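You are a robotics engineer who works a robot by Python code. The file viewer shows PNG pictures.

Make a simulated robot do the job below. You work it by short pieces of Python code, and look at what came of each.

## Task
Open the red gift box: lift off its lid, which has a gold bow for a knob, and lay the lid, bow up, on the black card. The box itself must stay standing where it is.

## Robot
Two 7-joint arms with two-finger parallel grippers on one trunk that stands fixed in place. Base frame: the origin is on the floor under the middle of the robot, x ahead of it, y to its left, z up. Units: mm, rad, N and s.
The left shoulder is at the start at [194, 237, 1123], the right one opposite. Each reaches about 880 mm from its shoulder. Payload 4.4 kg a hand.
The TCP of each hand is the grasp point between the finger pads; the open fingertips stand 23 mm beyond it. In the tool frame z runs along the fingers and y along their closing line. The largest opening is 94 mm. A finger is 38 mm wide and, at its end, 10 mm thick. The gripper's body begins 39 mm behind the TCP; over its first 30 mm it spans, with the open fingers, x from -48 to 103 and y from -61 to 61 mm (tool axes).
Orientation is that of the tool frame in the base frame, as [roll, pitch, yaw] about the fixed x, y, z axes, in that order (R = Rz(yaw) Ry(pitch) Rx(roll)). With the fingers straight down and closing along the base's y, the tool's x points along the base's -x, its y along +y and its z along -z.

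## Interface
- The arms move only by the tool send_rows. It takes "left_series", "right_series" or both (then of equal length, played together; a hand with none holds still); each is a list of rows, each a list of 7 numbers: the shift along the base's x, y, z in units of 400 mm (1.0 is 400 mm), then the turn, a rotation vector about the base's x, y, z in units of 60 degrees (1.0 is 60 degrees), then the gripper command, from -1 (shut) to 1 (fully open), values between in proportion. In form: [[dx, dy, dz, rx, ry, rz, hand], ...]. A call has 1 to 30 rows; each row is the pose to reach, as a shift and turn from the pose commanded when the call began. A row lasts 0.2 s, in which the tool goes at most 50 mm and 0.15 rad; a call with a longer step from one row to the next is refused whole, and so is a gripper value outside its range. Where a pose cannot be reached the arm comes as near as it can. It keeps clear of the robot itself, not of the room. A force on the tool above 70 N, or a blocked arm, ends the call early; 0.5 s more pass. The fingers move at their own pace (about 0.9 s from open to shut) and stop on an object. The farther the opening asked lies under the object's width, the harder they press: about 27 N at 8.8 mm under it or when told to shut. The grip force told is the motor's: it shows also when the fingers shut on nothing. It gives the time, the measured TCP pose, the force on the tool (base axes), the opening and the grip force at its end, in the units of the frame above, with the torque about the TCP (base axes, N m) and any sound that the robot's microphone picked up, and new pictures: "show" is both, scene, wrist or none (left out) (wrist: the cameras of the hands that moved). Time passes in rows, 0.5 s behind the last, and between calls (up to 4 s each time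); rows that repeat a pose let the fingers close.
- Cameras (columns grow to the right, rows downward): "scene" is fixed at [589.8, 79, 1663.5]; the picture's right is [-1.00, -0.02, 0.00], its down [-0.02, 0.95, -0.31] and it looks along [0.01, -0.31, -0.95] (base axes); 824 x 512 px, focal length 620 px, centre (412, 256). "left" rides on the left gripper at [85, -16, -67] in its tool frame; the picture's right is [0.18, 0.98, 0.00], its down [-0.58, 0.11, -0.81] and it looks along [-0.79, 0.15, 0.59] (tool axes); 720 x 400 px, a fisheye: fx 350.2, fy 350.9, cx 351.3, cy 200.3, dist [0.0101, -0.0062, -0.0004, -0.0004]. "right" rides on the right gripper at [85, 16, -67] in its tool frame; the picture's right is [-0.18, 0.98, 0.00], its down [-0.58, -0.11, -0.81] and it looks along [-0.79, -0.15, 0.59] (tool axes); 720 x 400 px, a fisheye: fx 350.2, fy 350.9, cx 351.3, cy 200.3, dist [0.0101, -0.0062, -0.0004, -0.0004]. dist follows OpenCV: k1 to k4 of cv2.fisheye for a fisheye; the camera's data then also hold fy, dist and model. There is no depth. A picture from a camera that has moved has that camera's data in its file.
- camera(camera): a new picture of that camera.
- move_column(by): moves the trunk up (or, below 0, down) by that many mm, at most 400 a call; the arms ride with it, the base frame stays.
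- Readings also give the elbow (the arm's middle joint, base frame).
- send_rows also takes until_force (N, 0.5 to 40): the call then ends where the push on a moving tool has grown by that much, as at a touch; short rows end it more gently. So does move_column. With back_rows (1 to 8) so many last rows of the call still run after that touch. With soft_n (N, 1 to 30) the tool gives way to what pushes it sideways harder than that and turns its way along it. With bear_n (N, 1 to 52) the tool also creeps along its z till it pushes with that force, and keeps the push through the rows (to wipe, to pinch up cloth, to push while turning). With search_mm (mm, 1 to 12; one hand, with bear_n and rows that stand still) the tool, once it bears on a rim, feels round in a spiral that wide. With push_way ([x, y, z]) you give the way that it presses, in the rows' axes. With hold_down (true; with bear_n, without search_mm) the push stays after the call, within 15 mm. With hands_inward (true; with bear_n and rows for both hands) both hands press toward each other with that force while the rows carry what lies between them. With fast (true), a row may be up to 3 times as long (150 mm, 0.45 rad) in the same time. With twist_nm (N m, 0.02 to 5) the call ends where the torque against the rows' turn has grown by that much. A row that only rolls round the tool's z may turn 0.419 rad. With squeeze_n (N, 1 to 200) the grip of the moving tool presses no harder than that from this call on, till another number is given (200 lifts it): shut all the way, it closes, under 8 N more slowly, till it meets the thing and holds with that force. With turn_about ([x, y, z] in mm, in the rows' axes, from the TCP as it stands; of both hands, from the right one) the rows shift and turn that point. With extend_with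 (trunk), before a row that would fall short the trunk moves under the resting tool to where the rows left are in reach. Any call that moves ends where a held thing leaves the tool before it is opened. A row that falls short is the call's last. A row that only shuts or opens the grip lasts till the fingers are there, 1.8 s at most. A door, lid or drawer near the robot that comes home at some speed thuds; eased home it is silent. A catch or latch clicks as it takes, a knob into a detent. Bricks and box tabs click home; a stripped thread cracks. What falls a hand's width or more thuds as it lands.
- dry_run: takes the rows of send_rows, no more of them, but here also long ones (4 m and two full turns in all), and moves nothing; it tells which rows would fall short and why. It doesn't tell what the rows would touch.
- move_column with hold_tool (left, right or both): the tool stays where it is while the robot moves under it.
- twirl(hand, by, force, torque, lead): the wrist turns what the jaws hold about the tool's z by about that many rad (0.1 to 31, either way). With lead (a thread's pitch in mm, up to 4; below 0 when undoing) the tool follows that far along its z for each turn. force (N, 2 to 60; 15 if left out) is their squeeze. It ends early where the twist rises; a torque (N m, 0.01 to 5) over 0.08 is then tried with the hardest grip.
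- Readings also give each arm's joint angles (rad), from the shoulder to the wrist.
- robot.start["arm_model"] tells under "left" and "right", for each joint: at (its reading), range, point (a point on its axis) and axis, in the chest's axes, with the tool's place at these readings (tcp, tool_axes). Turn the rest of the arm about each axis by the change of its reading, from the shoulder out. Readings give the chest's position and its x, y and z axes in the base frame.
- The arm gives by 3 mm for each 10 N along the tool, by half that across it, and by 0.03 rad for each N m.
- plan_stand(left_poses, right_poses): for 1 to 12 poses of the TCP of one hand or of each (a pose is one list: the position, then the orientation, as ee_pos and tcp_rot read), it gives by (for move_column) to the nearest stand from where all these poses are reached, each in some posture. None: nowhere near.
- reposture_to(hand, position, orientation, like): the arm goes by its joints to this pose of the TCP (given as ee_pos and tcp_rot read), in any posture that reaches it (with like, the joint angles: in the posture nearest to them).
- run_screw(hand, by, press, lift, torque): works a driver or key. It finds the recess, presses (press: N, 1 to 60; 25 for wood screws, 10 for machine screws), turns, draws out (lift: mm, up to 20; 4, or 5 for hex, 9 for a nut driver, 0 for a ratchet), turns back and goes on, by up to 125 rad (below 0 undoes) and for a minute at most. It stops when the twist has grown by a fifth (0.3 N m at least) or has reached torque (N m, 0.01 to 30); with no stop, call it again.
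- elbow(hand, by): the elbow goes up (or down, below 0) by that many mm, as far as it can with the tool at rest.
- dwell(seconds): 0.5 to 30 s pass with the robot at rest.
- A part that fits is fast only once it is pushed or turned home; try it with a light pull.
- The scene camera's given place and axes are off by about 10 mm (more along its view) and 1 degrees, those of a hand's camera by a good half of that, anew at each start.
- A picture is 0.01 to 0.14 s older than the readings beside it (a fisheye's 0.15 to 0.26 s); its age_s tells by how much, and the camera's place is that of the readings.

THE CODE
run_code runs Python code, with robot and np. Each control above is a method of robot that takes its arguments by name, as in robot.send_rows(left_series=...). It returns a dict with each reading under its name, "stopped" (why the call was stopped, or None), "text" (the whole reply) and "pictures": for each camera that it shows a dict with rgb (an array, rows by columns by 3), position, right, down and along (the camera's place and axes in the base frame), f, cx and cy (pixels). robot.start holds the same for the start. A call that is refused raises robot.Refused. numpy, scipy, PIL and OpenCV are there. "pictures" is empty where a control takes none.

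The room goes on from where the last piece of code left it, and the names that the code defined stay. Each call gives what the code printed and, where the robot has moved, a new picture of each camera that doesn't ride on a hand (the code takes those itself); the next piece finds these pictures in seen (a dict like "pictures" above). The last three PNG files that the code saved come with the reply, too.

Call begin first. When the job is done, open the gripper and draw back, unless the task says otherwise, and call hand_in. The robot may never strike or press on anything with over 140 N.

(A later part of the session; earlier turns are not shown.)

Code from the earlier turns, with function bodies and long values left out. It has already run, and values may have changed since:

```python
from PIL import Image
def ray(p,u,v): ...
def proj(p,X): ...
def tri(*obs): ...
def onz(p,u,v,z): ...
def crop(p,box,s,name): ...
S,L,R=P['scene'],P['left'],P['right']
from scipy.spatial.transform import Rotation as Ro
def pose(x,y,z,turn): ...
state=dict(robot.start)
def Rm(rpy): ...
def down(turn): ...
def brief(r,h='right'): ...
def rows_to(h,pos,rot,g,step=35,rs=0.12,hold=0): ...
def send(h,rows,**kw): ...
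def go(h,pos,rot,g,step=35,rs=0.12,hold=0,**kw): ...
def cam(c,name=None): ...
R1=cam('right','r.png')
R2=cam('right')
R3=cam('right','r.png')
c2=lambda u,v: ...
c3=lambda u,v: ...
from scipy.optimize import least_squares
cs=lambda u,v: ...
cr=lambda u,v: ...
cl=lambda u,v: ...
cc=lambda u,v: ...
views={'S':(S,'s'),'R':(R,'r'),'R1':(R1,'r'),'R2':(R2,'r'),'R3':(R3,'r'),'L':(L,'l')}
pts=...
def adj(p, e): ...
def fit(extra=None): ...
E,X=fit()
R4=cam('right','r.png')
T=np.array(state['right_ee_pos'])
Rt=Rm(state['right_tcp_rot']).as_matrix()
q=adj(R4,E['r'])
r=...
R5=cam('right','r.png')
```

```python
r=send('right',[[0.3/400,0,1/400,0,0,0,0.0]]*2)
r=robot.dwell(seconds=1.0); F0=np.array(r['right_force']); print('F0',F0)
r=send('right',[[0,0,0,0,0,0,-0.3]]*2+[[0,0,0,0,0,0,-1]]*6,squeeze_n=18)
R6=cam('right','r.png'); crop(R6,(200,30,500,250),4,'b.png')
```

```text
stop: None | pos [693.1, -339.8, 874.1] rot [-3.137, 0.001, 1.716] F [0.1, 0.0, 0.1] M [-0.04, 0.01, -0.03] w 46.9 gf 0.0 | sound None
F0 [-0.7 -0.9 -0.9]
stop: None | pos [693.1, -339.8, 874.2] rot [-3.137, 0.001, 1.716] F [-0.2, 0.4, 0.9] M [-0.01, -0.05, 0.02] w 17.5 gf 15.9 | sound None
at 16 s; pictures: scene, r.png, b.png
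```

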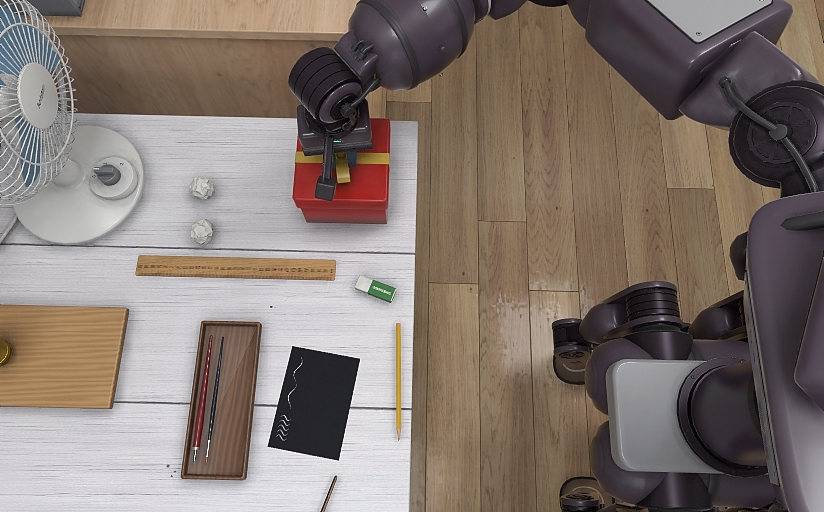

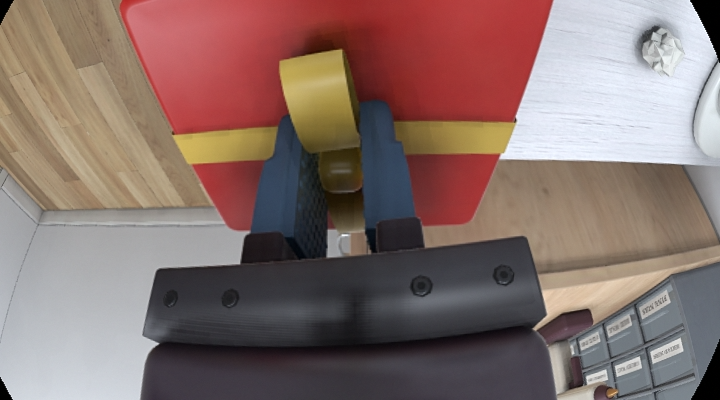

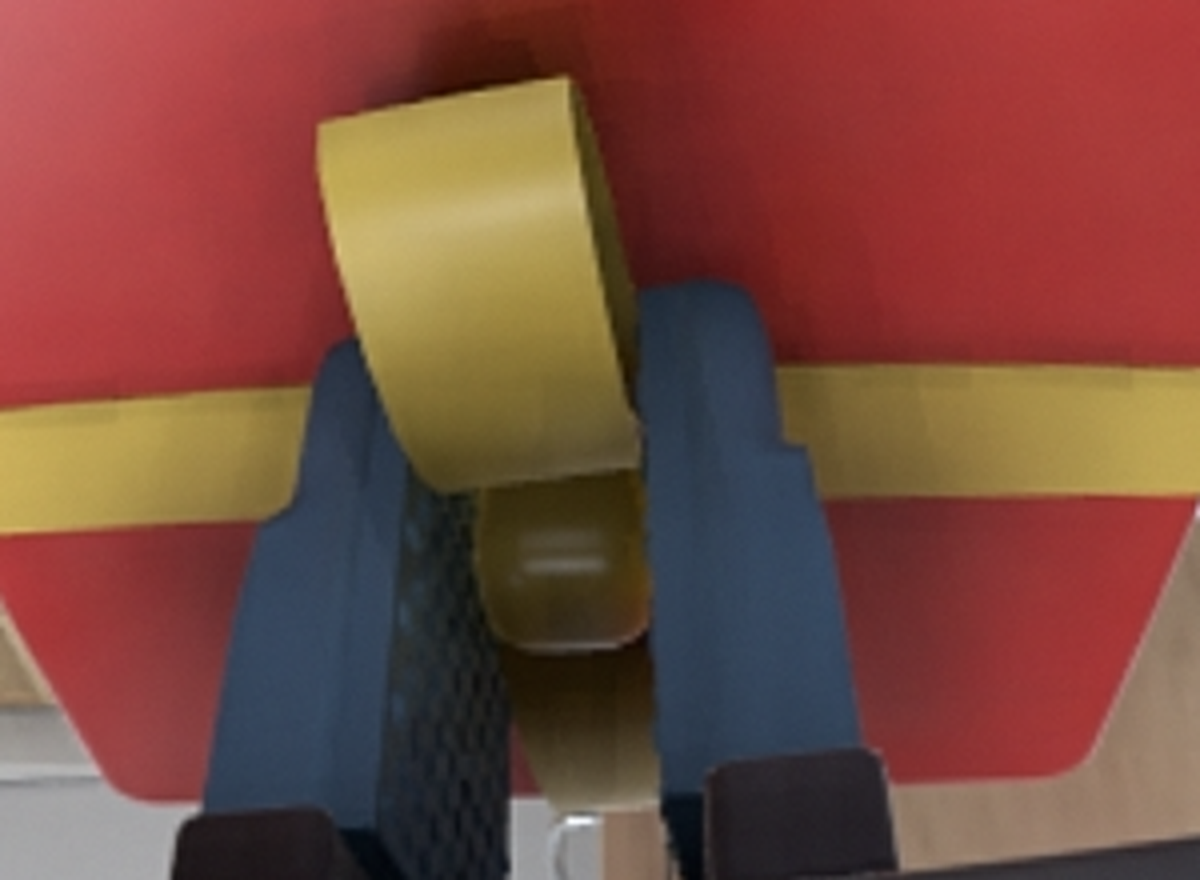

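```python
S1=cam('scene')
r=send('right',[[0,0,1.5*i/400,0,0,0,-1] for i in range(1,11)]+[[0,0,15/400,0,0,0,-1]]*3)
S2=cam('scene'); R7=cam('right','r.png')
ims=[np.array(Image.fromarray(s['rgb']).crop((275,100,415,240)).resize((560,560),Image.LANCZOS)) for s in (S,S1,S2)]
Image.fromarray(np.hstack(ims)).save('b.png')
```

```text
stop: None | pos [692.4, -341.4, 888.2] rot [-3.137, 0.001, 1.716] F [0.0, -0.2, -0.7] M [0.01, 0.0, 0.02] w 17.5 gf 15.7 | sound None
at 19 s; pictures: scene, r.png, b.png
```

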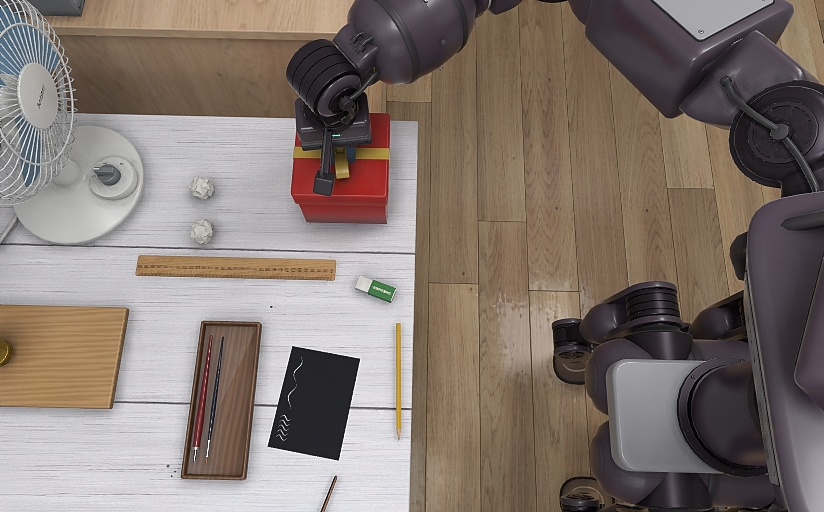

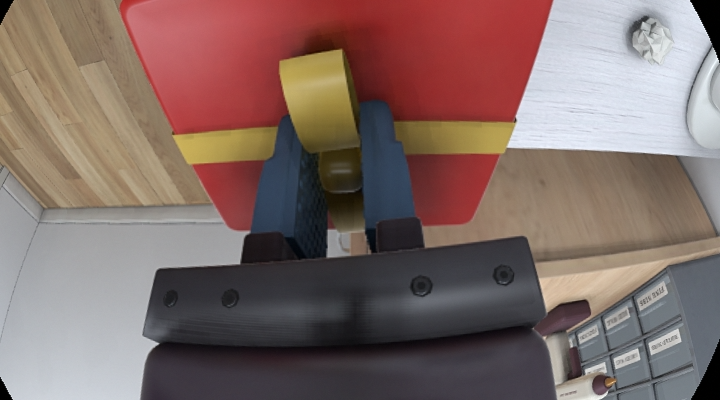

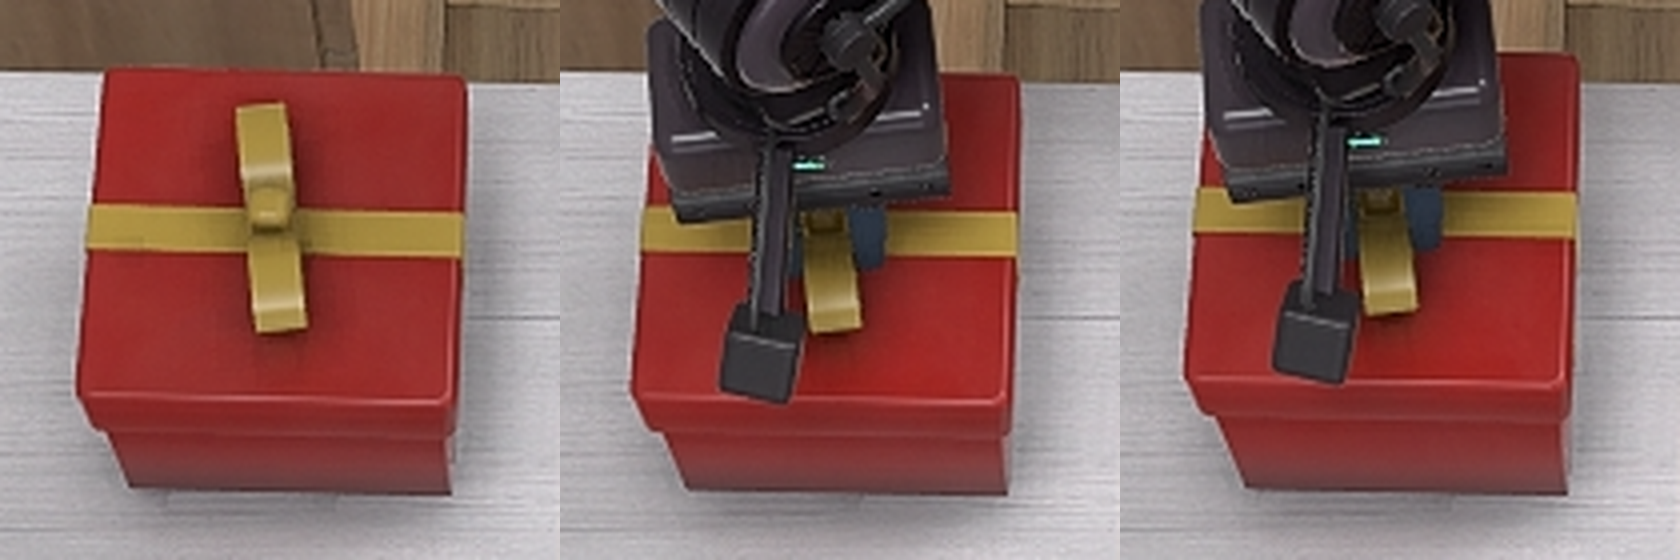

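```python
r=send('right',[[0,0,2*i/400,0,0,0,-1] for i in range(1,13)]+[[0,0,(24+6*i)/400,0,0,0,-1] for i in range(1,10)]+[[0,0,78/400,0,0,0,-1]]*3)
S3=cam('scene'); R8=cam('right','r.png'); L2=cam('left','l.png')
crop(S3,(255,50,435,240),5,'b.png')
```

```text
stop: None | pos [692.2, -340.5, 967.6] rot [-3.137, 0.001, 1.716] F [-0.5, 0.6, 0.0] M [-0.01, 0.02, 0.03] w 17.5 gf 16.8 | sound None
at 23 s; pictures: scene, r.png, l.png, b.png
```

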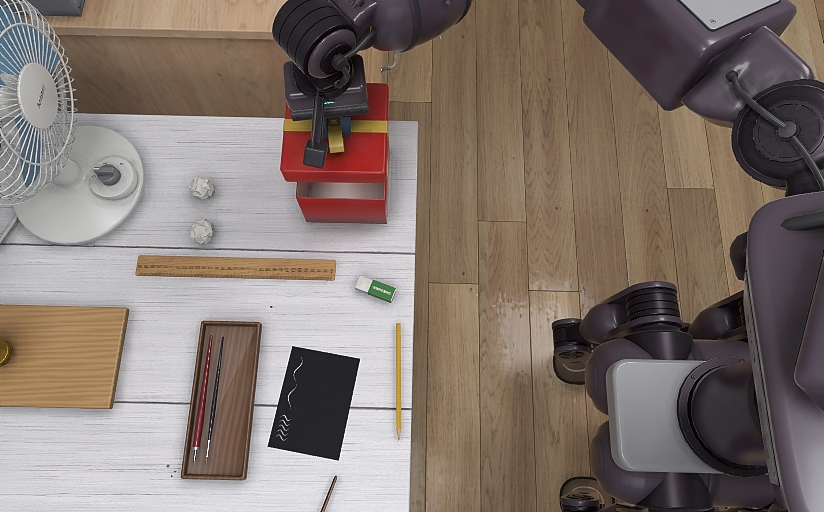

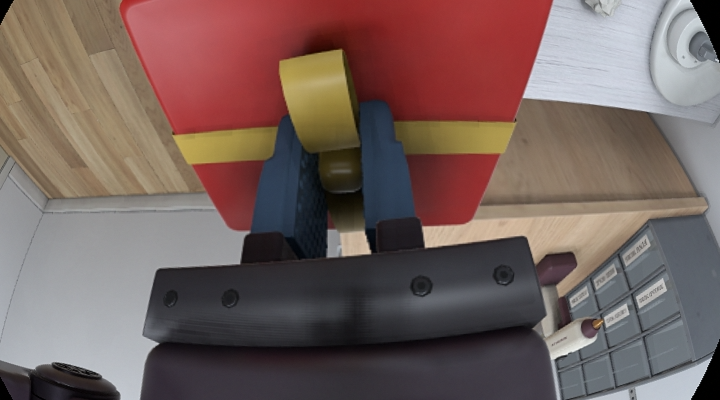

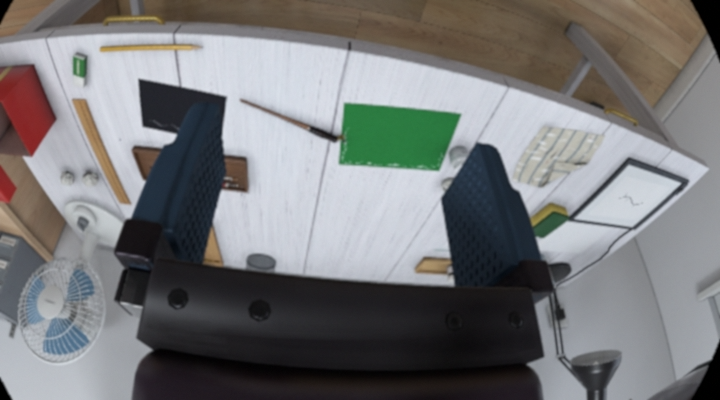

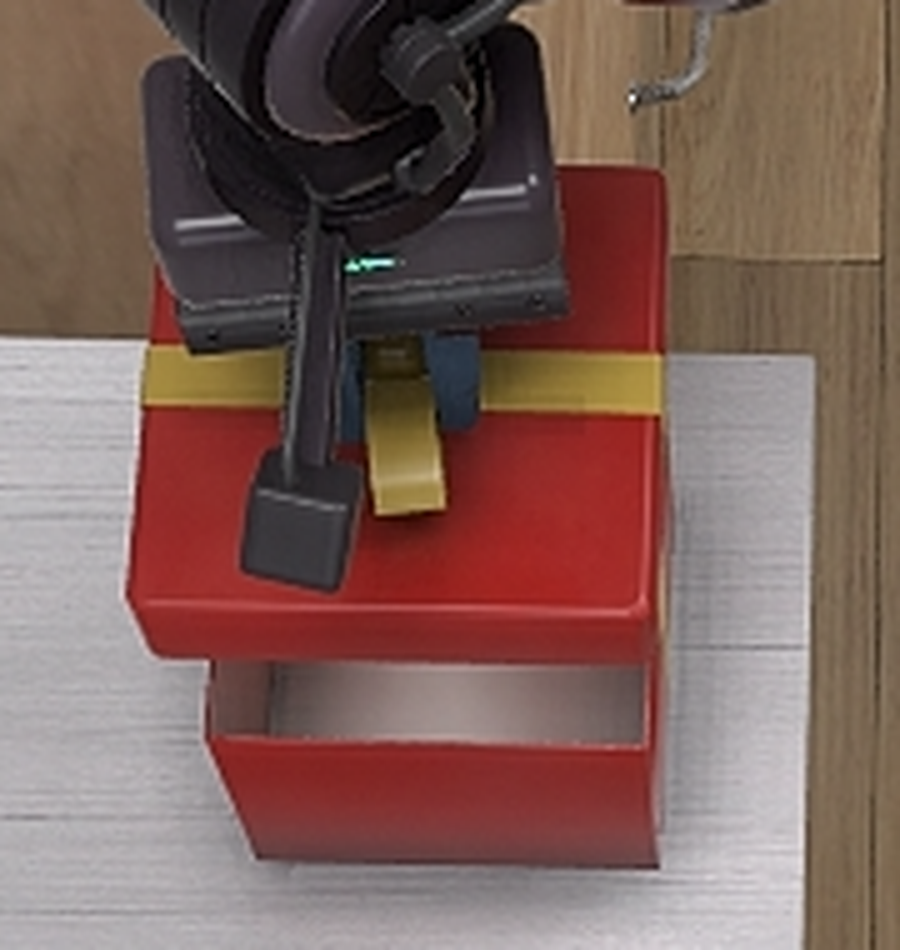

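```python
print(robot.dry_run(right_series=[[27/400,342/400,0,0,0,0,-1],[27/400,342/400,-180/400,0,0,0,-1]])['text'])
Sa=adj(S,E['s'])
print('tray',[onz(Sa,u,v,765) for u,v in [(262,322),(248,479)]],'pencil',[onz(Sa,u,v,751) for u,v in [(398,323),(399,440)]],'brush',onz(Sa,336,476,750))
r=go('right',[718,2,965],down(-81.5),-1,step=20)
r=go('right',[718,2,850],down(-81.5),-1,step=15,hold=2)
S4=cam('scene'); R9=cam('right','r.png'); L3=cam('left','l.png')
crop(S4,(210,290,430,500),4,'b.png')
```

```text
every row is in reach
tray [array([ 803.9, -108.8,  765. ]), array([800.2, 108.8, 765. ])] pencil [array([ 604. , -116.6,  751. ]), array([596.5,  51.4, 751. ])] brush [682.3 101.9 750. ]
stop: None | pos [717.3, 2.1, 964.1] rot [3.138, -0.005, 1.716] F [-0.6, 0.2, 0.4] M [0.02, 0.02, 0.0] w 17.5 gf 16.1 | sound None
stop: None | pos [717.8, 0.5, 849.9] rot [3.139, 0.0, 1.723] F [-0.7, 0.8, -0.2] M [0.02, -0.03, 0.01] w 17.5 gf 16.5 | sound None
at 30 s; pictures: scene, r.png, l.png, b.png
```

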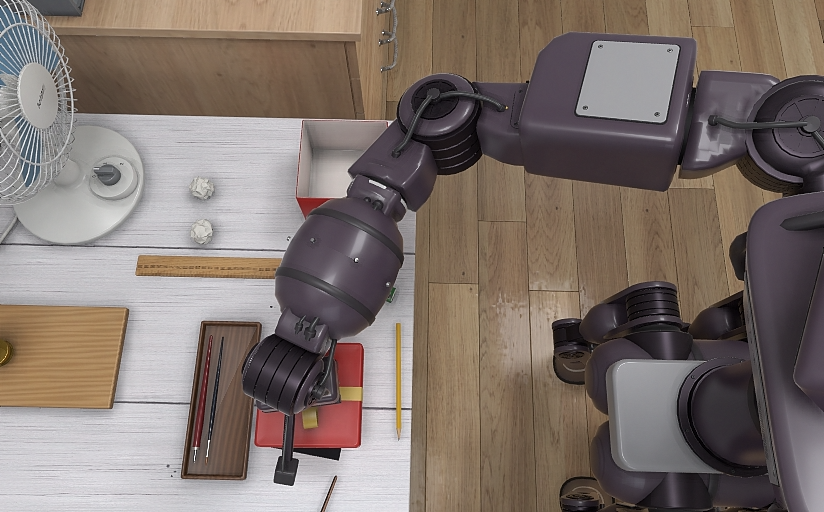

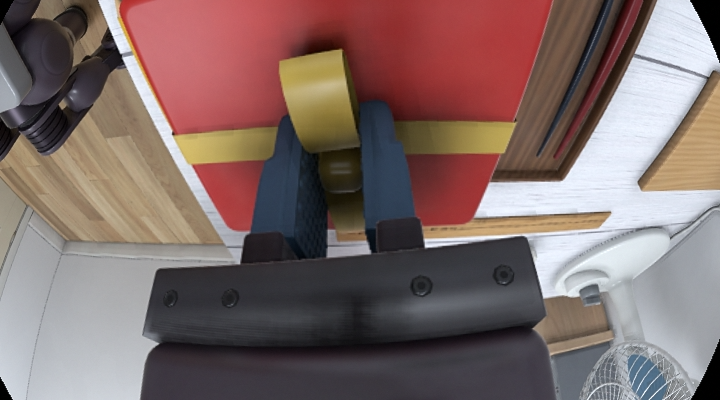

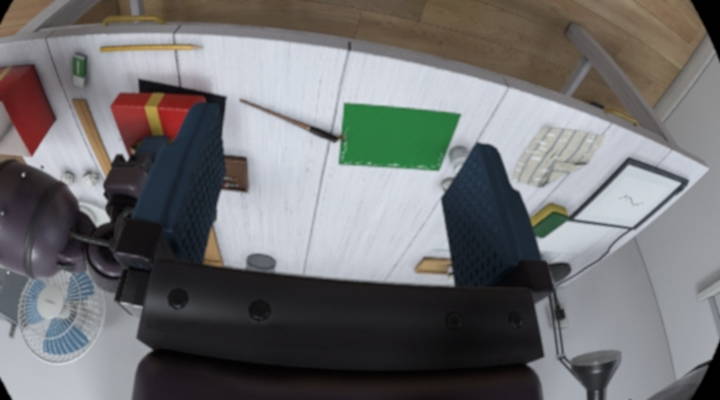

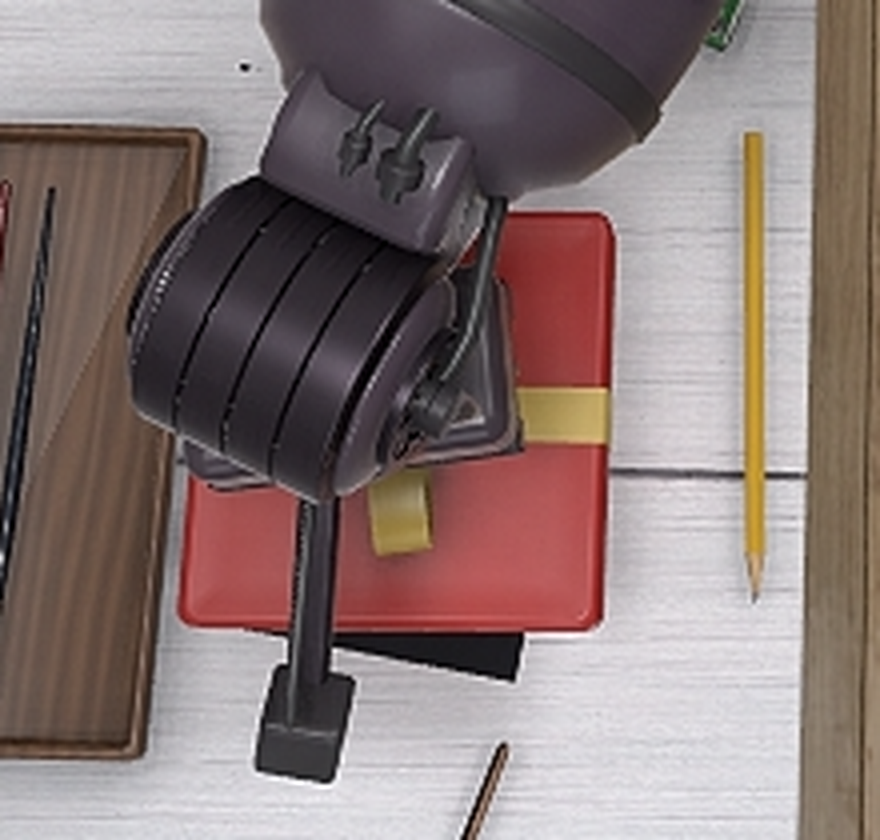

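```python
q=[onz(Sa,u,v,822) for u,v in [(364,343),(360.5,447.5),(254.3,446)]]
print(q,'lid centre',(q[0]+q[2])/2)
cd=[onz(Sa,*pts['card%d'%i]['S'],748) for i in range(4)]; print('card centre',np.mean(cd,0))
print('elbow',state['right_elbow'])
r=go('right',[718.5,2,820],down(-81.5),-1,step=5,until_force=4)
print('elbow',state['right_elbow'])
if r['stopped'] is None:
    r=go('right',[718.5,2,785],down(-81.5),-1,step=1.25,until_force=3.5)
print('elbow',state['right_elbow'])
r=robot.dwell(seconds=1.0); brief(r)
S5=cam('scene'); R10=cam('right','r.png'); L4=cam('left'); crop(L4,(70,40,290,200),4,'l.png')
crop(S5,(210,290,430,500),4,'b.png')
```

```text
[array([648.3, -72.3, 822. ]), array([645.5,  64.3, 822. ]), array([783.2,  66.5, 822. ])] lid centre [715.75  -2.9  822.  ]
card centre [719.275   1.8   748.   ]
elbow [549.8, -303.5, 1013.3]
stop: None | pos [718.7, 4.2, 819.0] rot [-3.142, 0.002, 1.721] F [0.2, 0.6, 0.2] M [-0.01, -0.02, 0.02] w 17.5 gf 16.4 | sound None
elbow [545.6, -297.4, 1000.9]
stop: stopped in row 17 (right hand): the force on the tool changed by as much as was asked; the commanded pose now lies on the row's line, as far along as the tool got | pos [718.1, 1.2, 804.9] rot [-3.14, -0.001, 1.723] F [-0.2, 0.2, 0.8] M [-0.04, -0.01, -0.01] w 17.4 gf 16.5 | sound None
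elbow [542.2, -296.8, 996.6]
stop: None | pos [720.2, 2.0, 804.3] rot [-3.14, 0.0, 1.721] F [0.9, -0.8, -0.2] M [-0.01, -0.03, 0.0] w 17.4 gf 16.5 | sound None
at 36 s; pictures: scene, r.png, l.png, b.png
```

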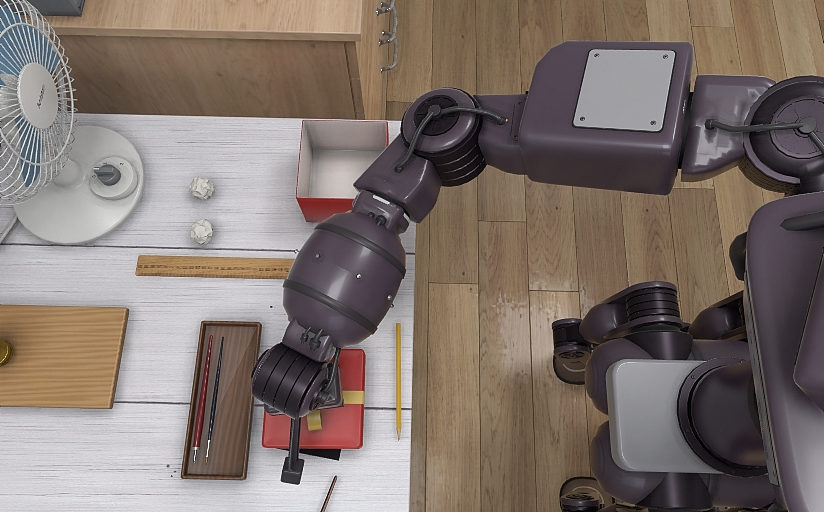

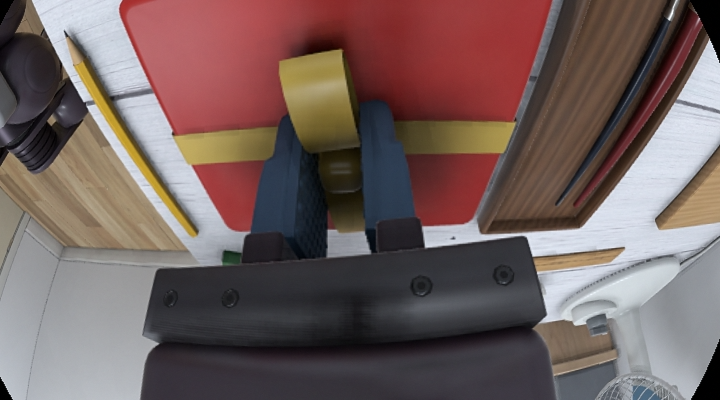

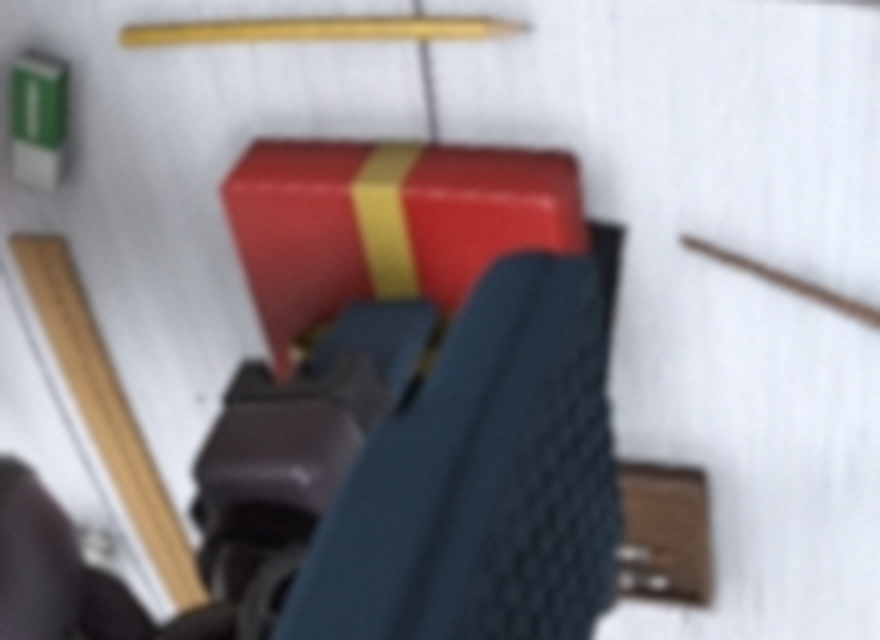

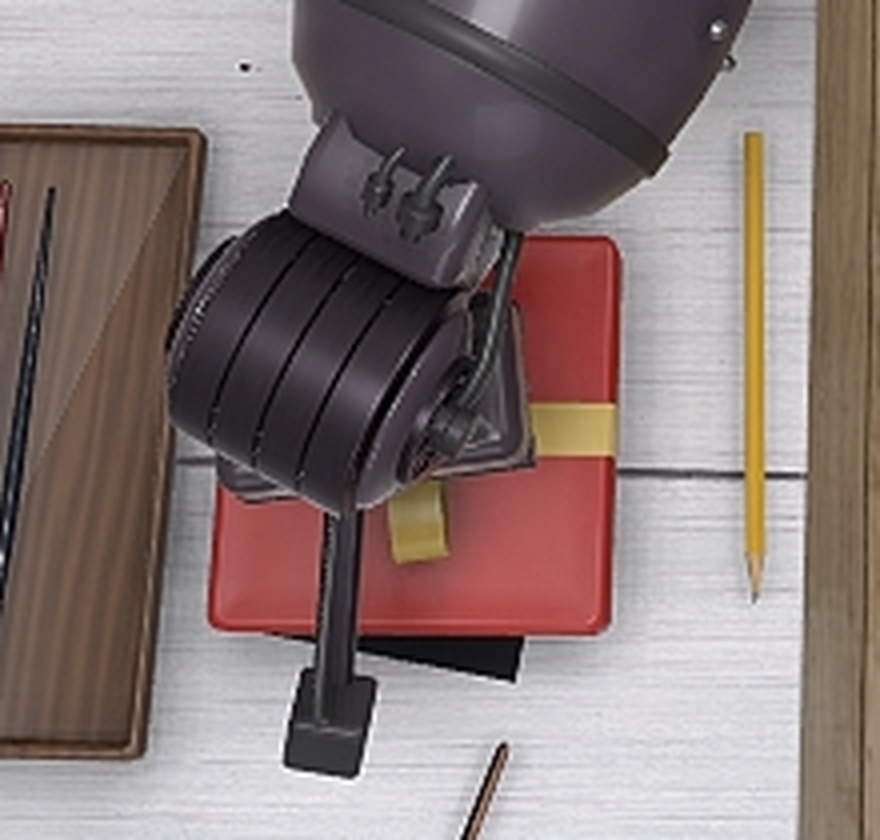

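```python
for k in range(3):
    r=send('right',[[0,0,-0.5/400,0,0,0,-1],[0,0,-1.0/400,0,0,0,-1]]+[[0,0,-1.0/400,0,0,0,-1]]*5)
    if r['right_force'][2]>1.5: break
R11=cam('right','r.png')
```

```text
stop: None | pos [720.3, 2.1, 804.2] rot [-3.138, 0.0, 1.721] F [0.0, -0.6, 3.6] M [-0.05, 0.09, 0.01] w 17.4 gf 16.2 | sound None
at 37 s; pictures: scene, r.png
```

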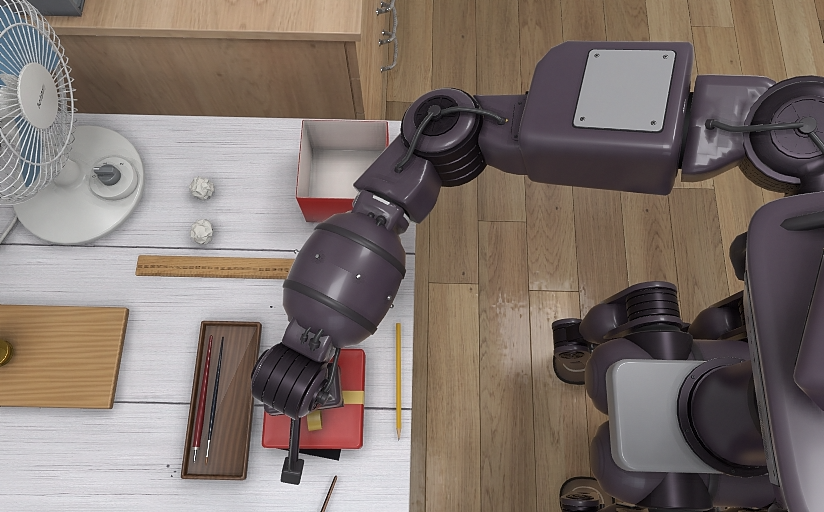

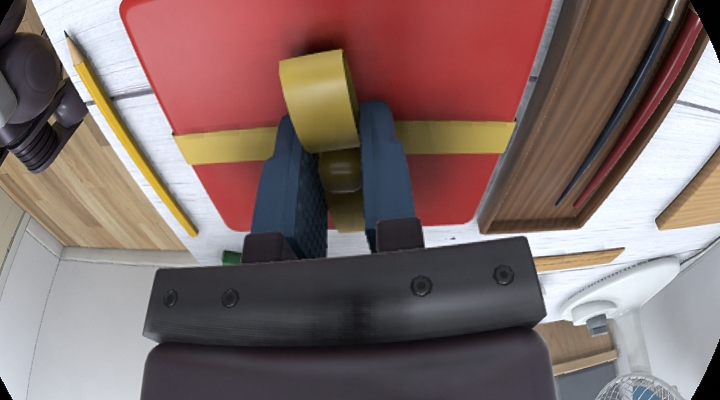

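```python
r=send('right',[[0,0,0.8/400,0,0,0,-1]]+[[0,0,0.8/400,0,0,0,0.1]]*6)
r=send('right',[[0,0,4*i/400,0,0,0,0.1] for i in range(1,9)]+[[0,0,(32+20*i)/400,0,0,0,0.1] for i in range(1,4)])
R12=cam('right','a.png')
r=go('right',[720,2,1030],None,1,step=30)
rows=rows_to('right',[540,-300,1090],down(0),1)
print(robot.dry_run(right_series=rows)['text'])
r=send('right',rows+[rows[-1]]*2)
S6=cam('scene'); R13=cam('right','r.png')
Image.fromarray(np.hstack([np.array(Image.fromarray(s['rgb']).crop((170,100,430,512)).resize((650,1030),Image.LANCZOS)) for s in (S,S6)])).save('b.png')
```

```text
stop: None | pos [720.0, 2.0, 804.0] rot [-3.14, 0.002, 1.718] F [-0.1, -0.1, -0.3] M [0.02, -0.01, -0.01] w 51.7 gf 0.1 | sound None
stop: None | pos [719.5, 0.6, 896.0] rot [-3.14, 0.0, 1.718] F [0.0, 0.5, 0.3] M [0.03, 0.0, 0.0] w 51.7 gf 0.1 | sound None
stop: None | pos [718.6, 2.0, 1028.8] rot [-3.14, 0.0, 1.718] F [-0.3, -0.2, 0.1] M [-0.01, -0.02, 0.0] w 93.4 gf 0.1 | sound None
every row is in reach
stop: None | pos [541.5, -298.5, 1090.5] rot [-3.141, 0.002, 3.141] F [-0.4, -0.5, 0.3] M [0.05, -0.01, -0.03] w 93.4 gf 0.1 | sound None
at 47 s; pictures: scene, a.png, r.png, b.png
```

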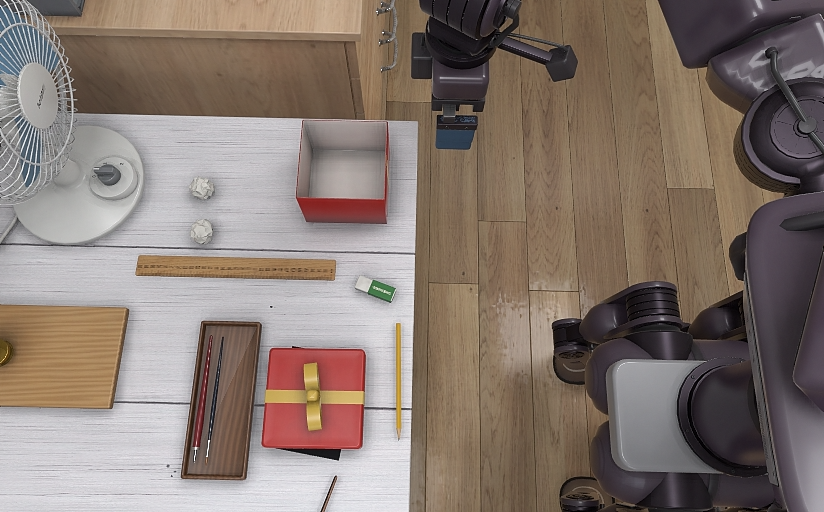

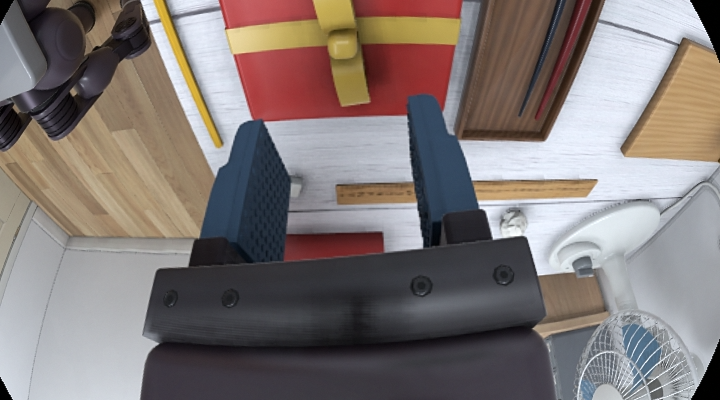

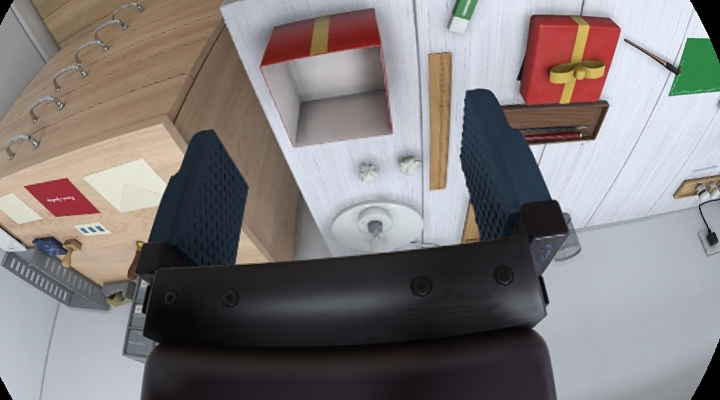

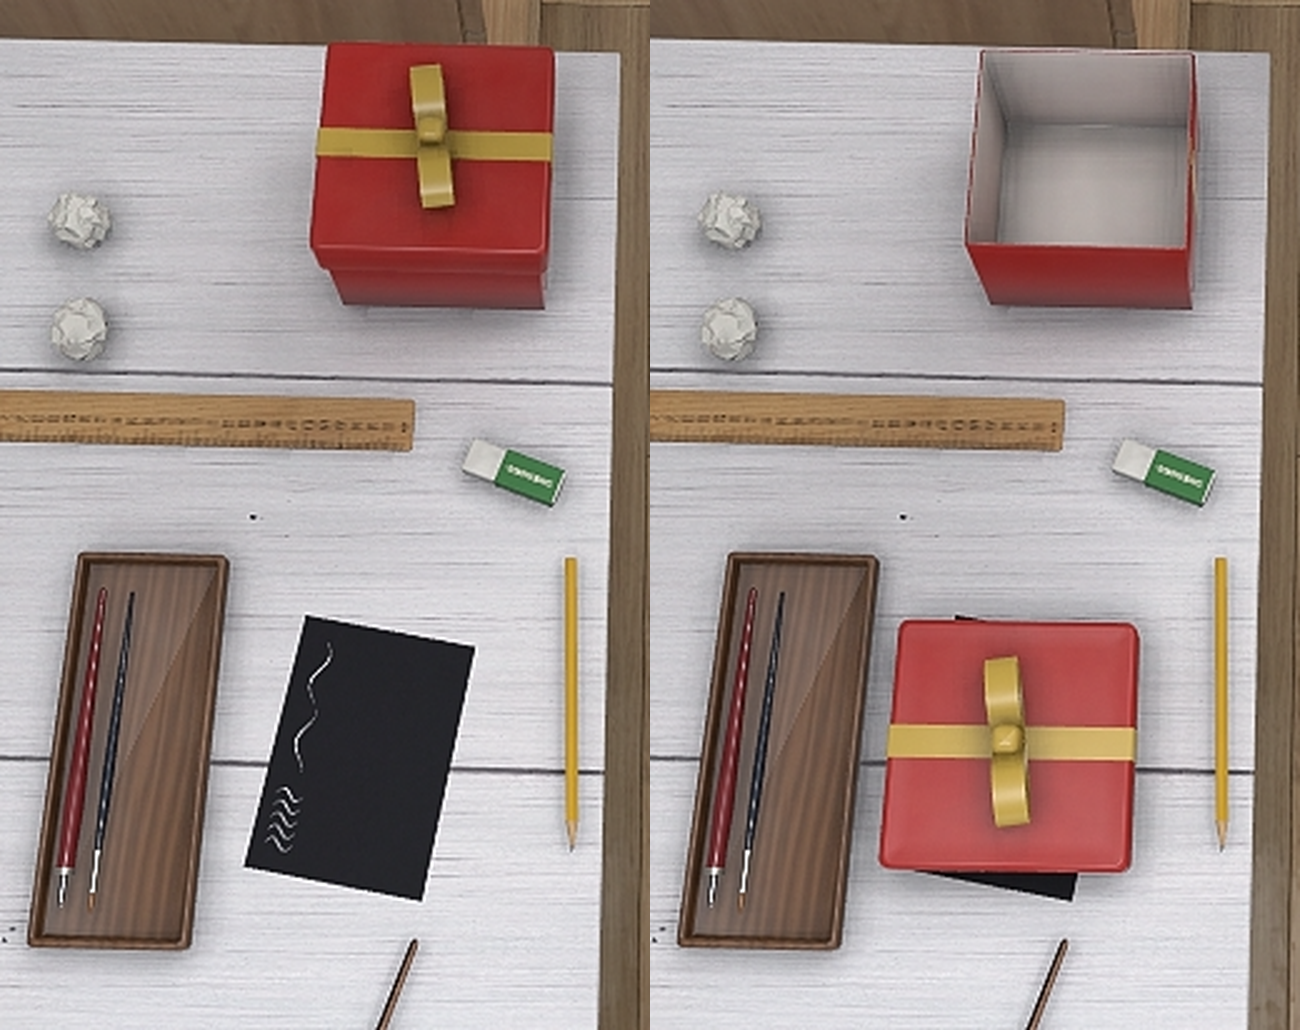

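Request:
hand_in()

```text
Handed in.
```

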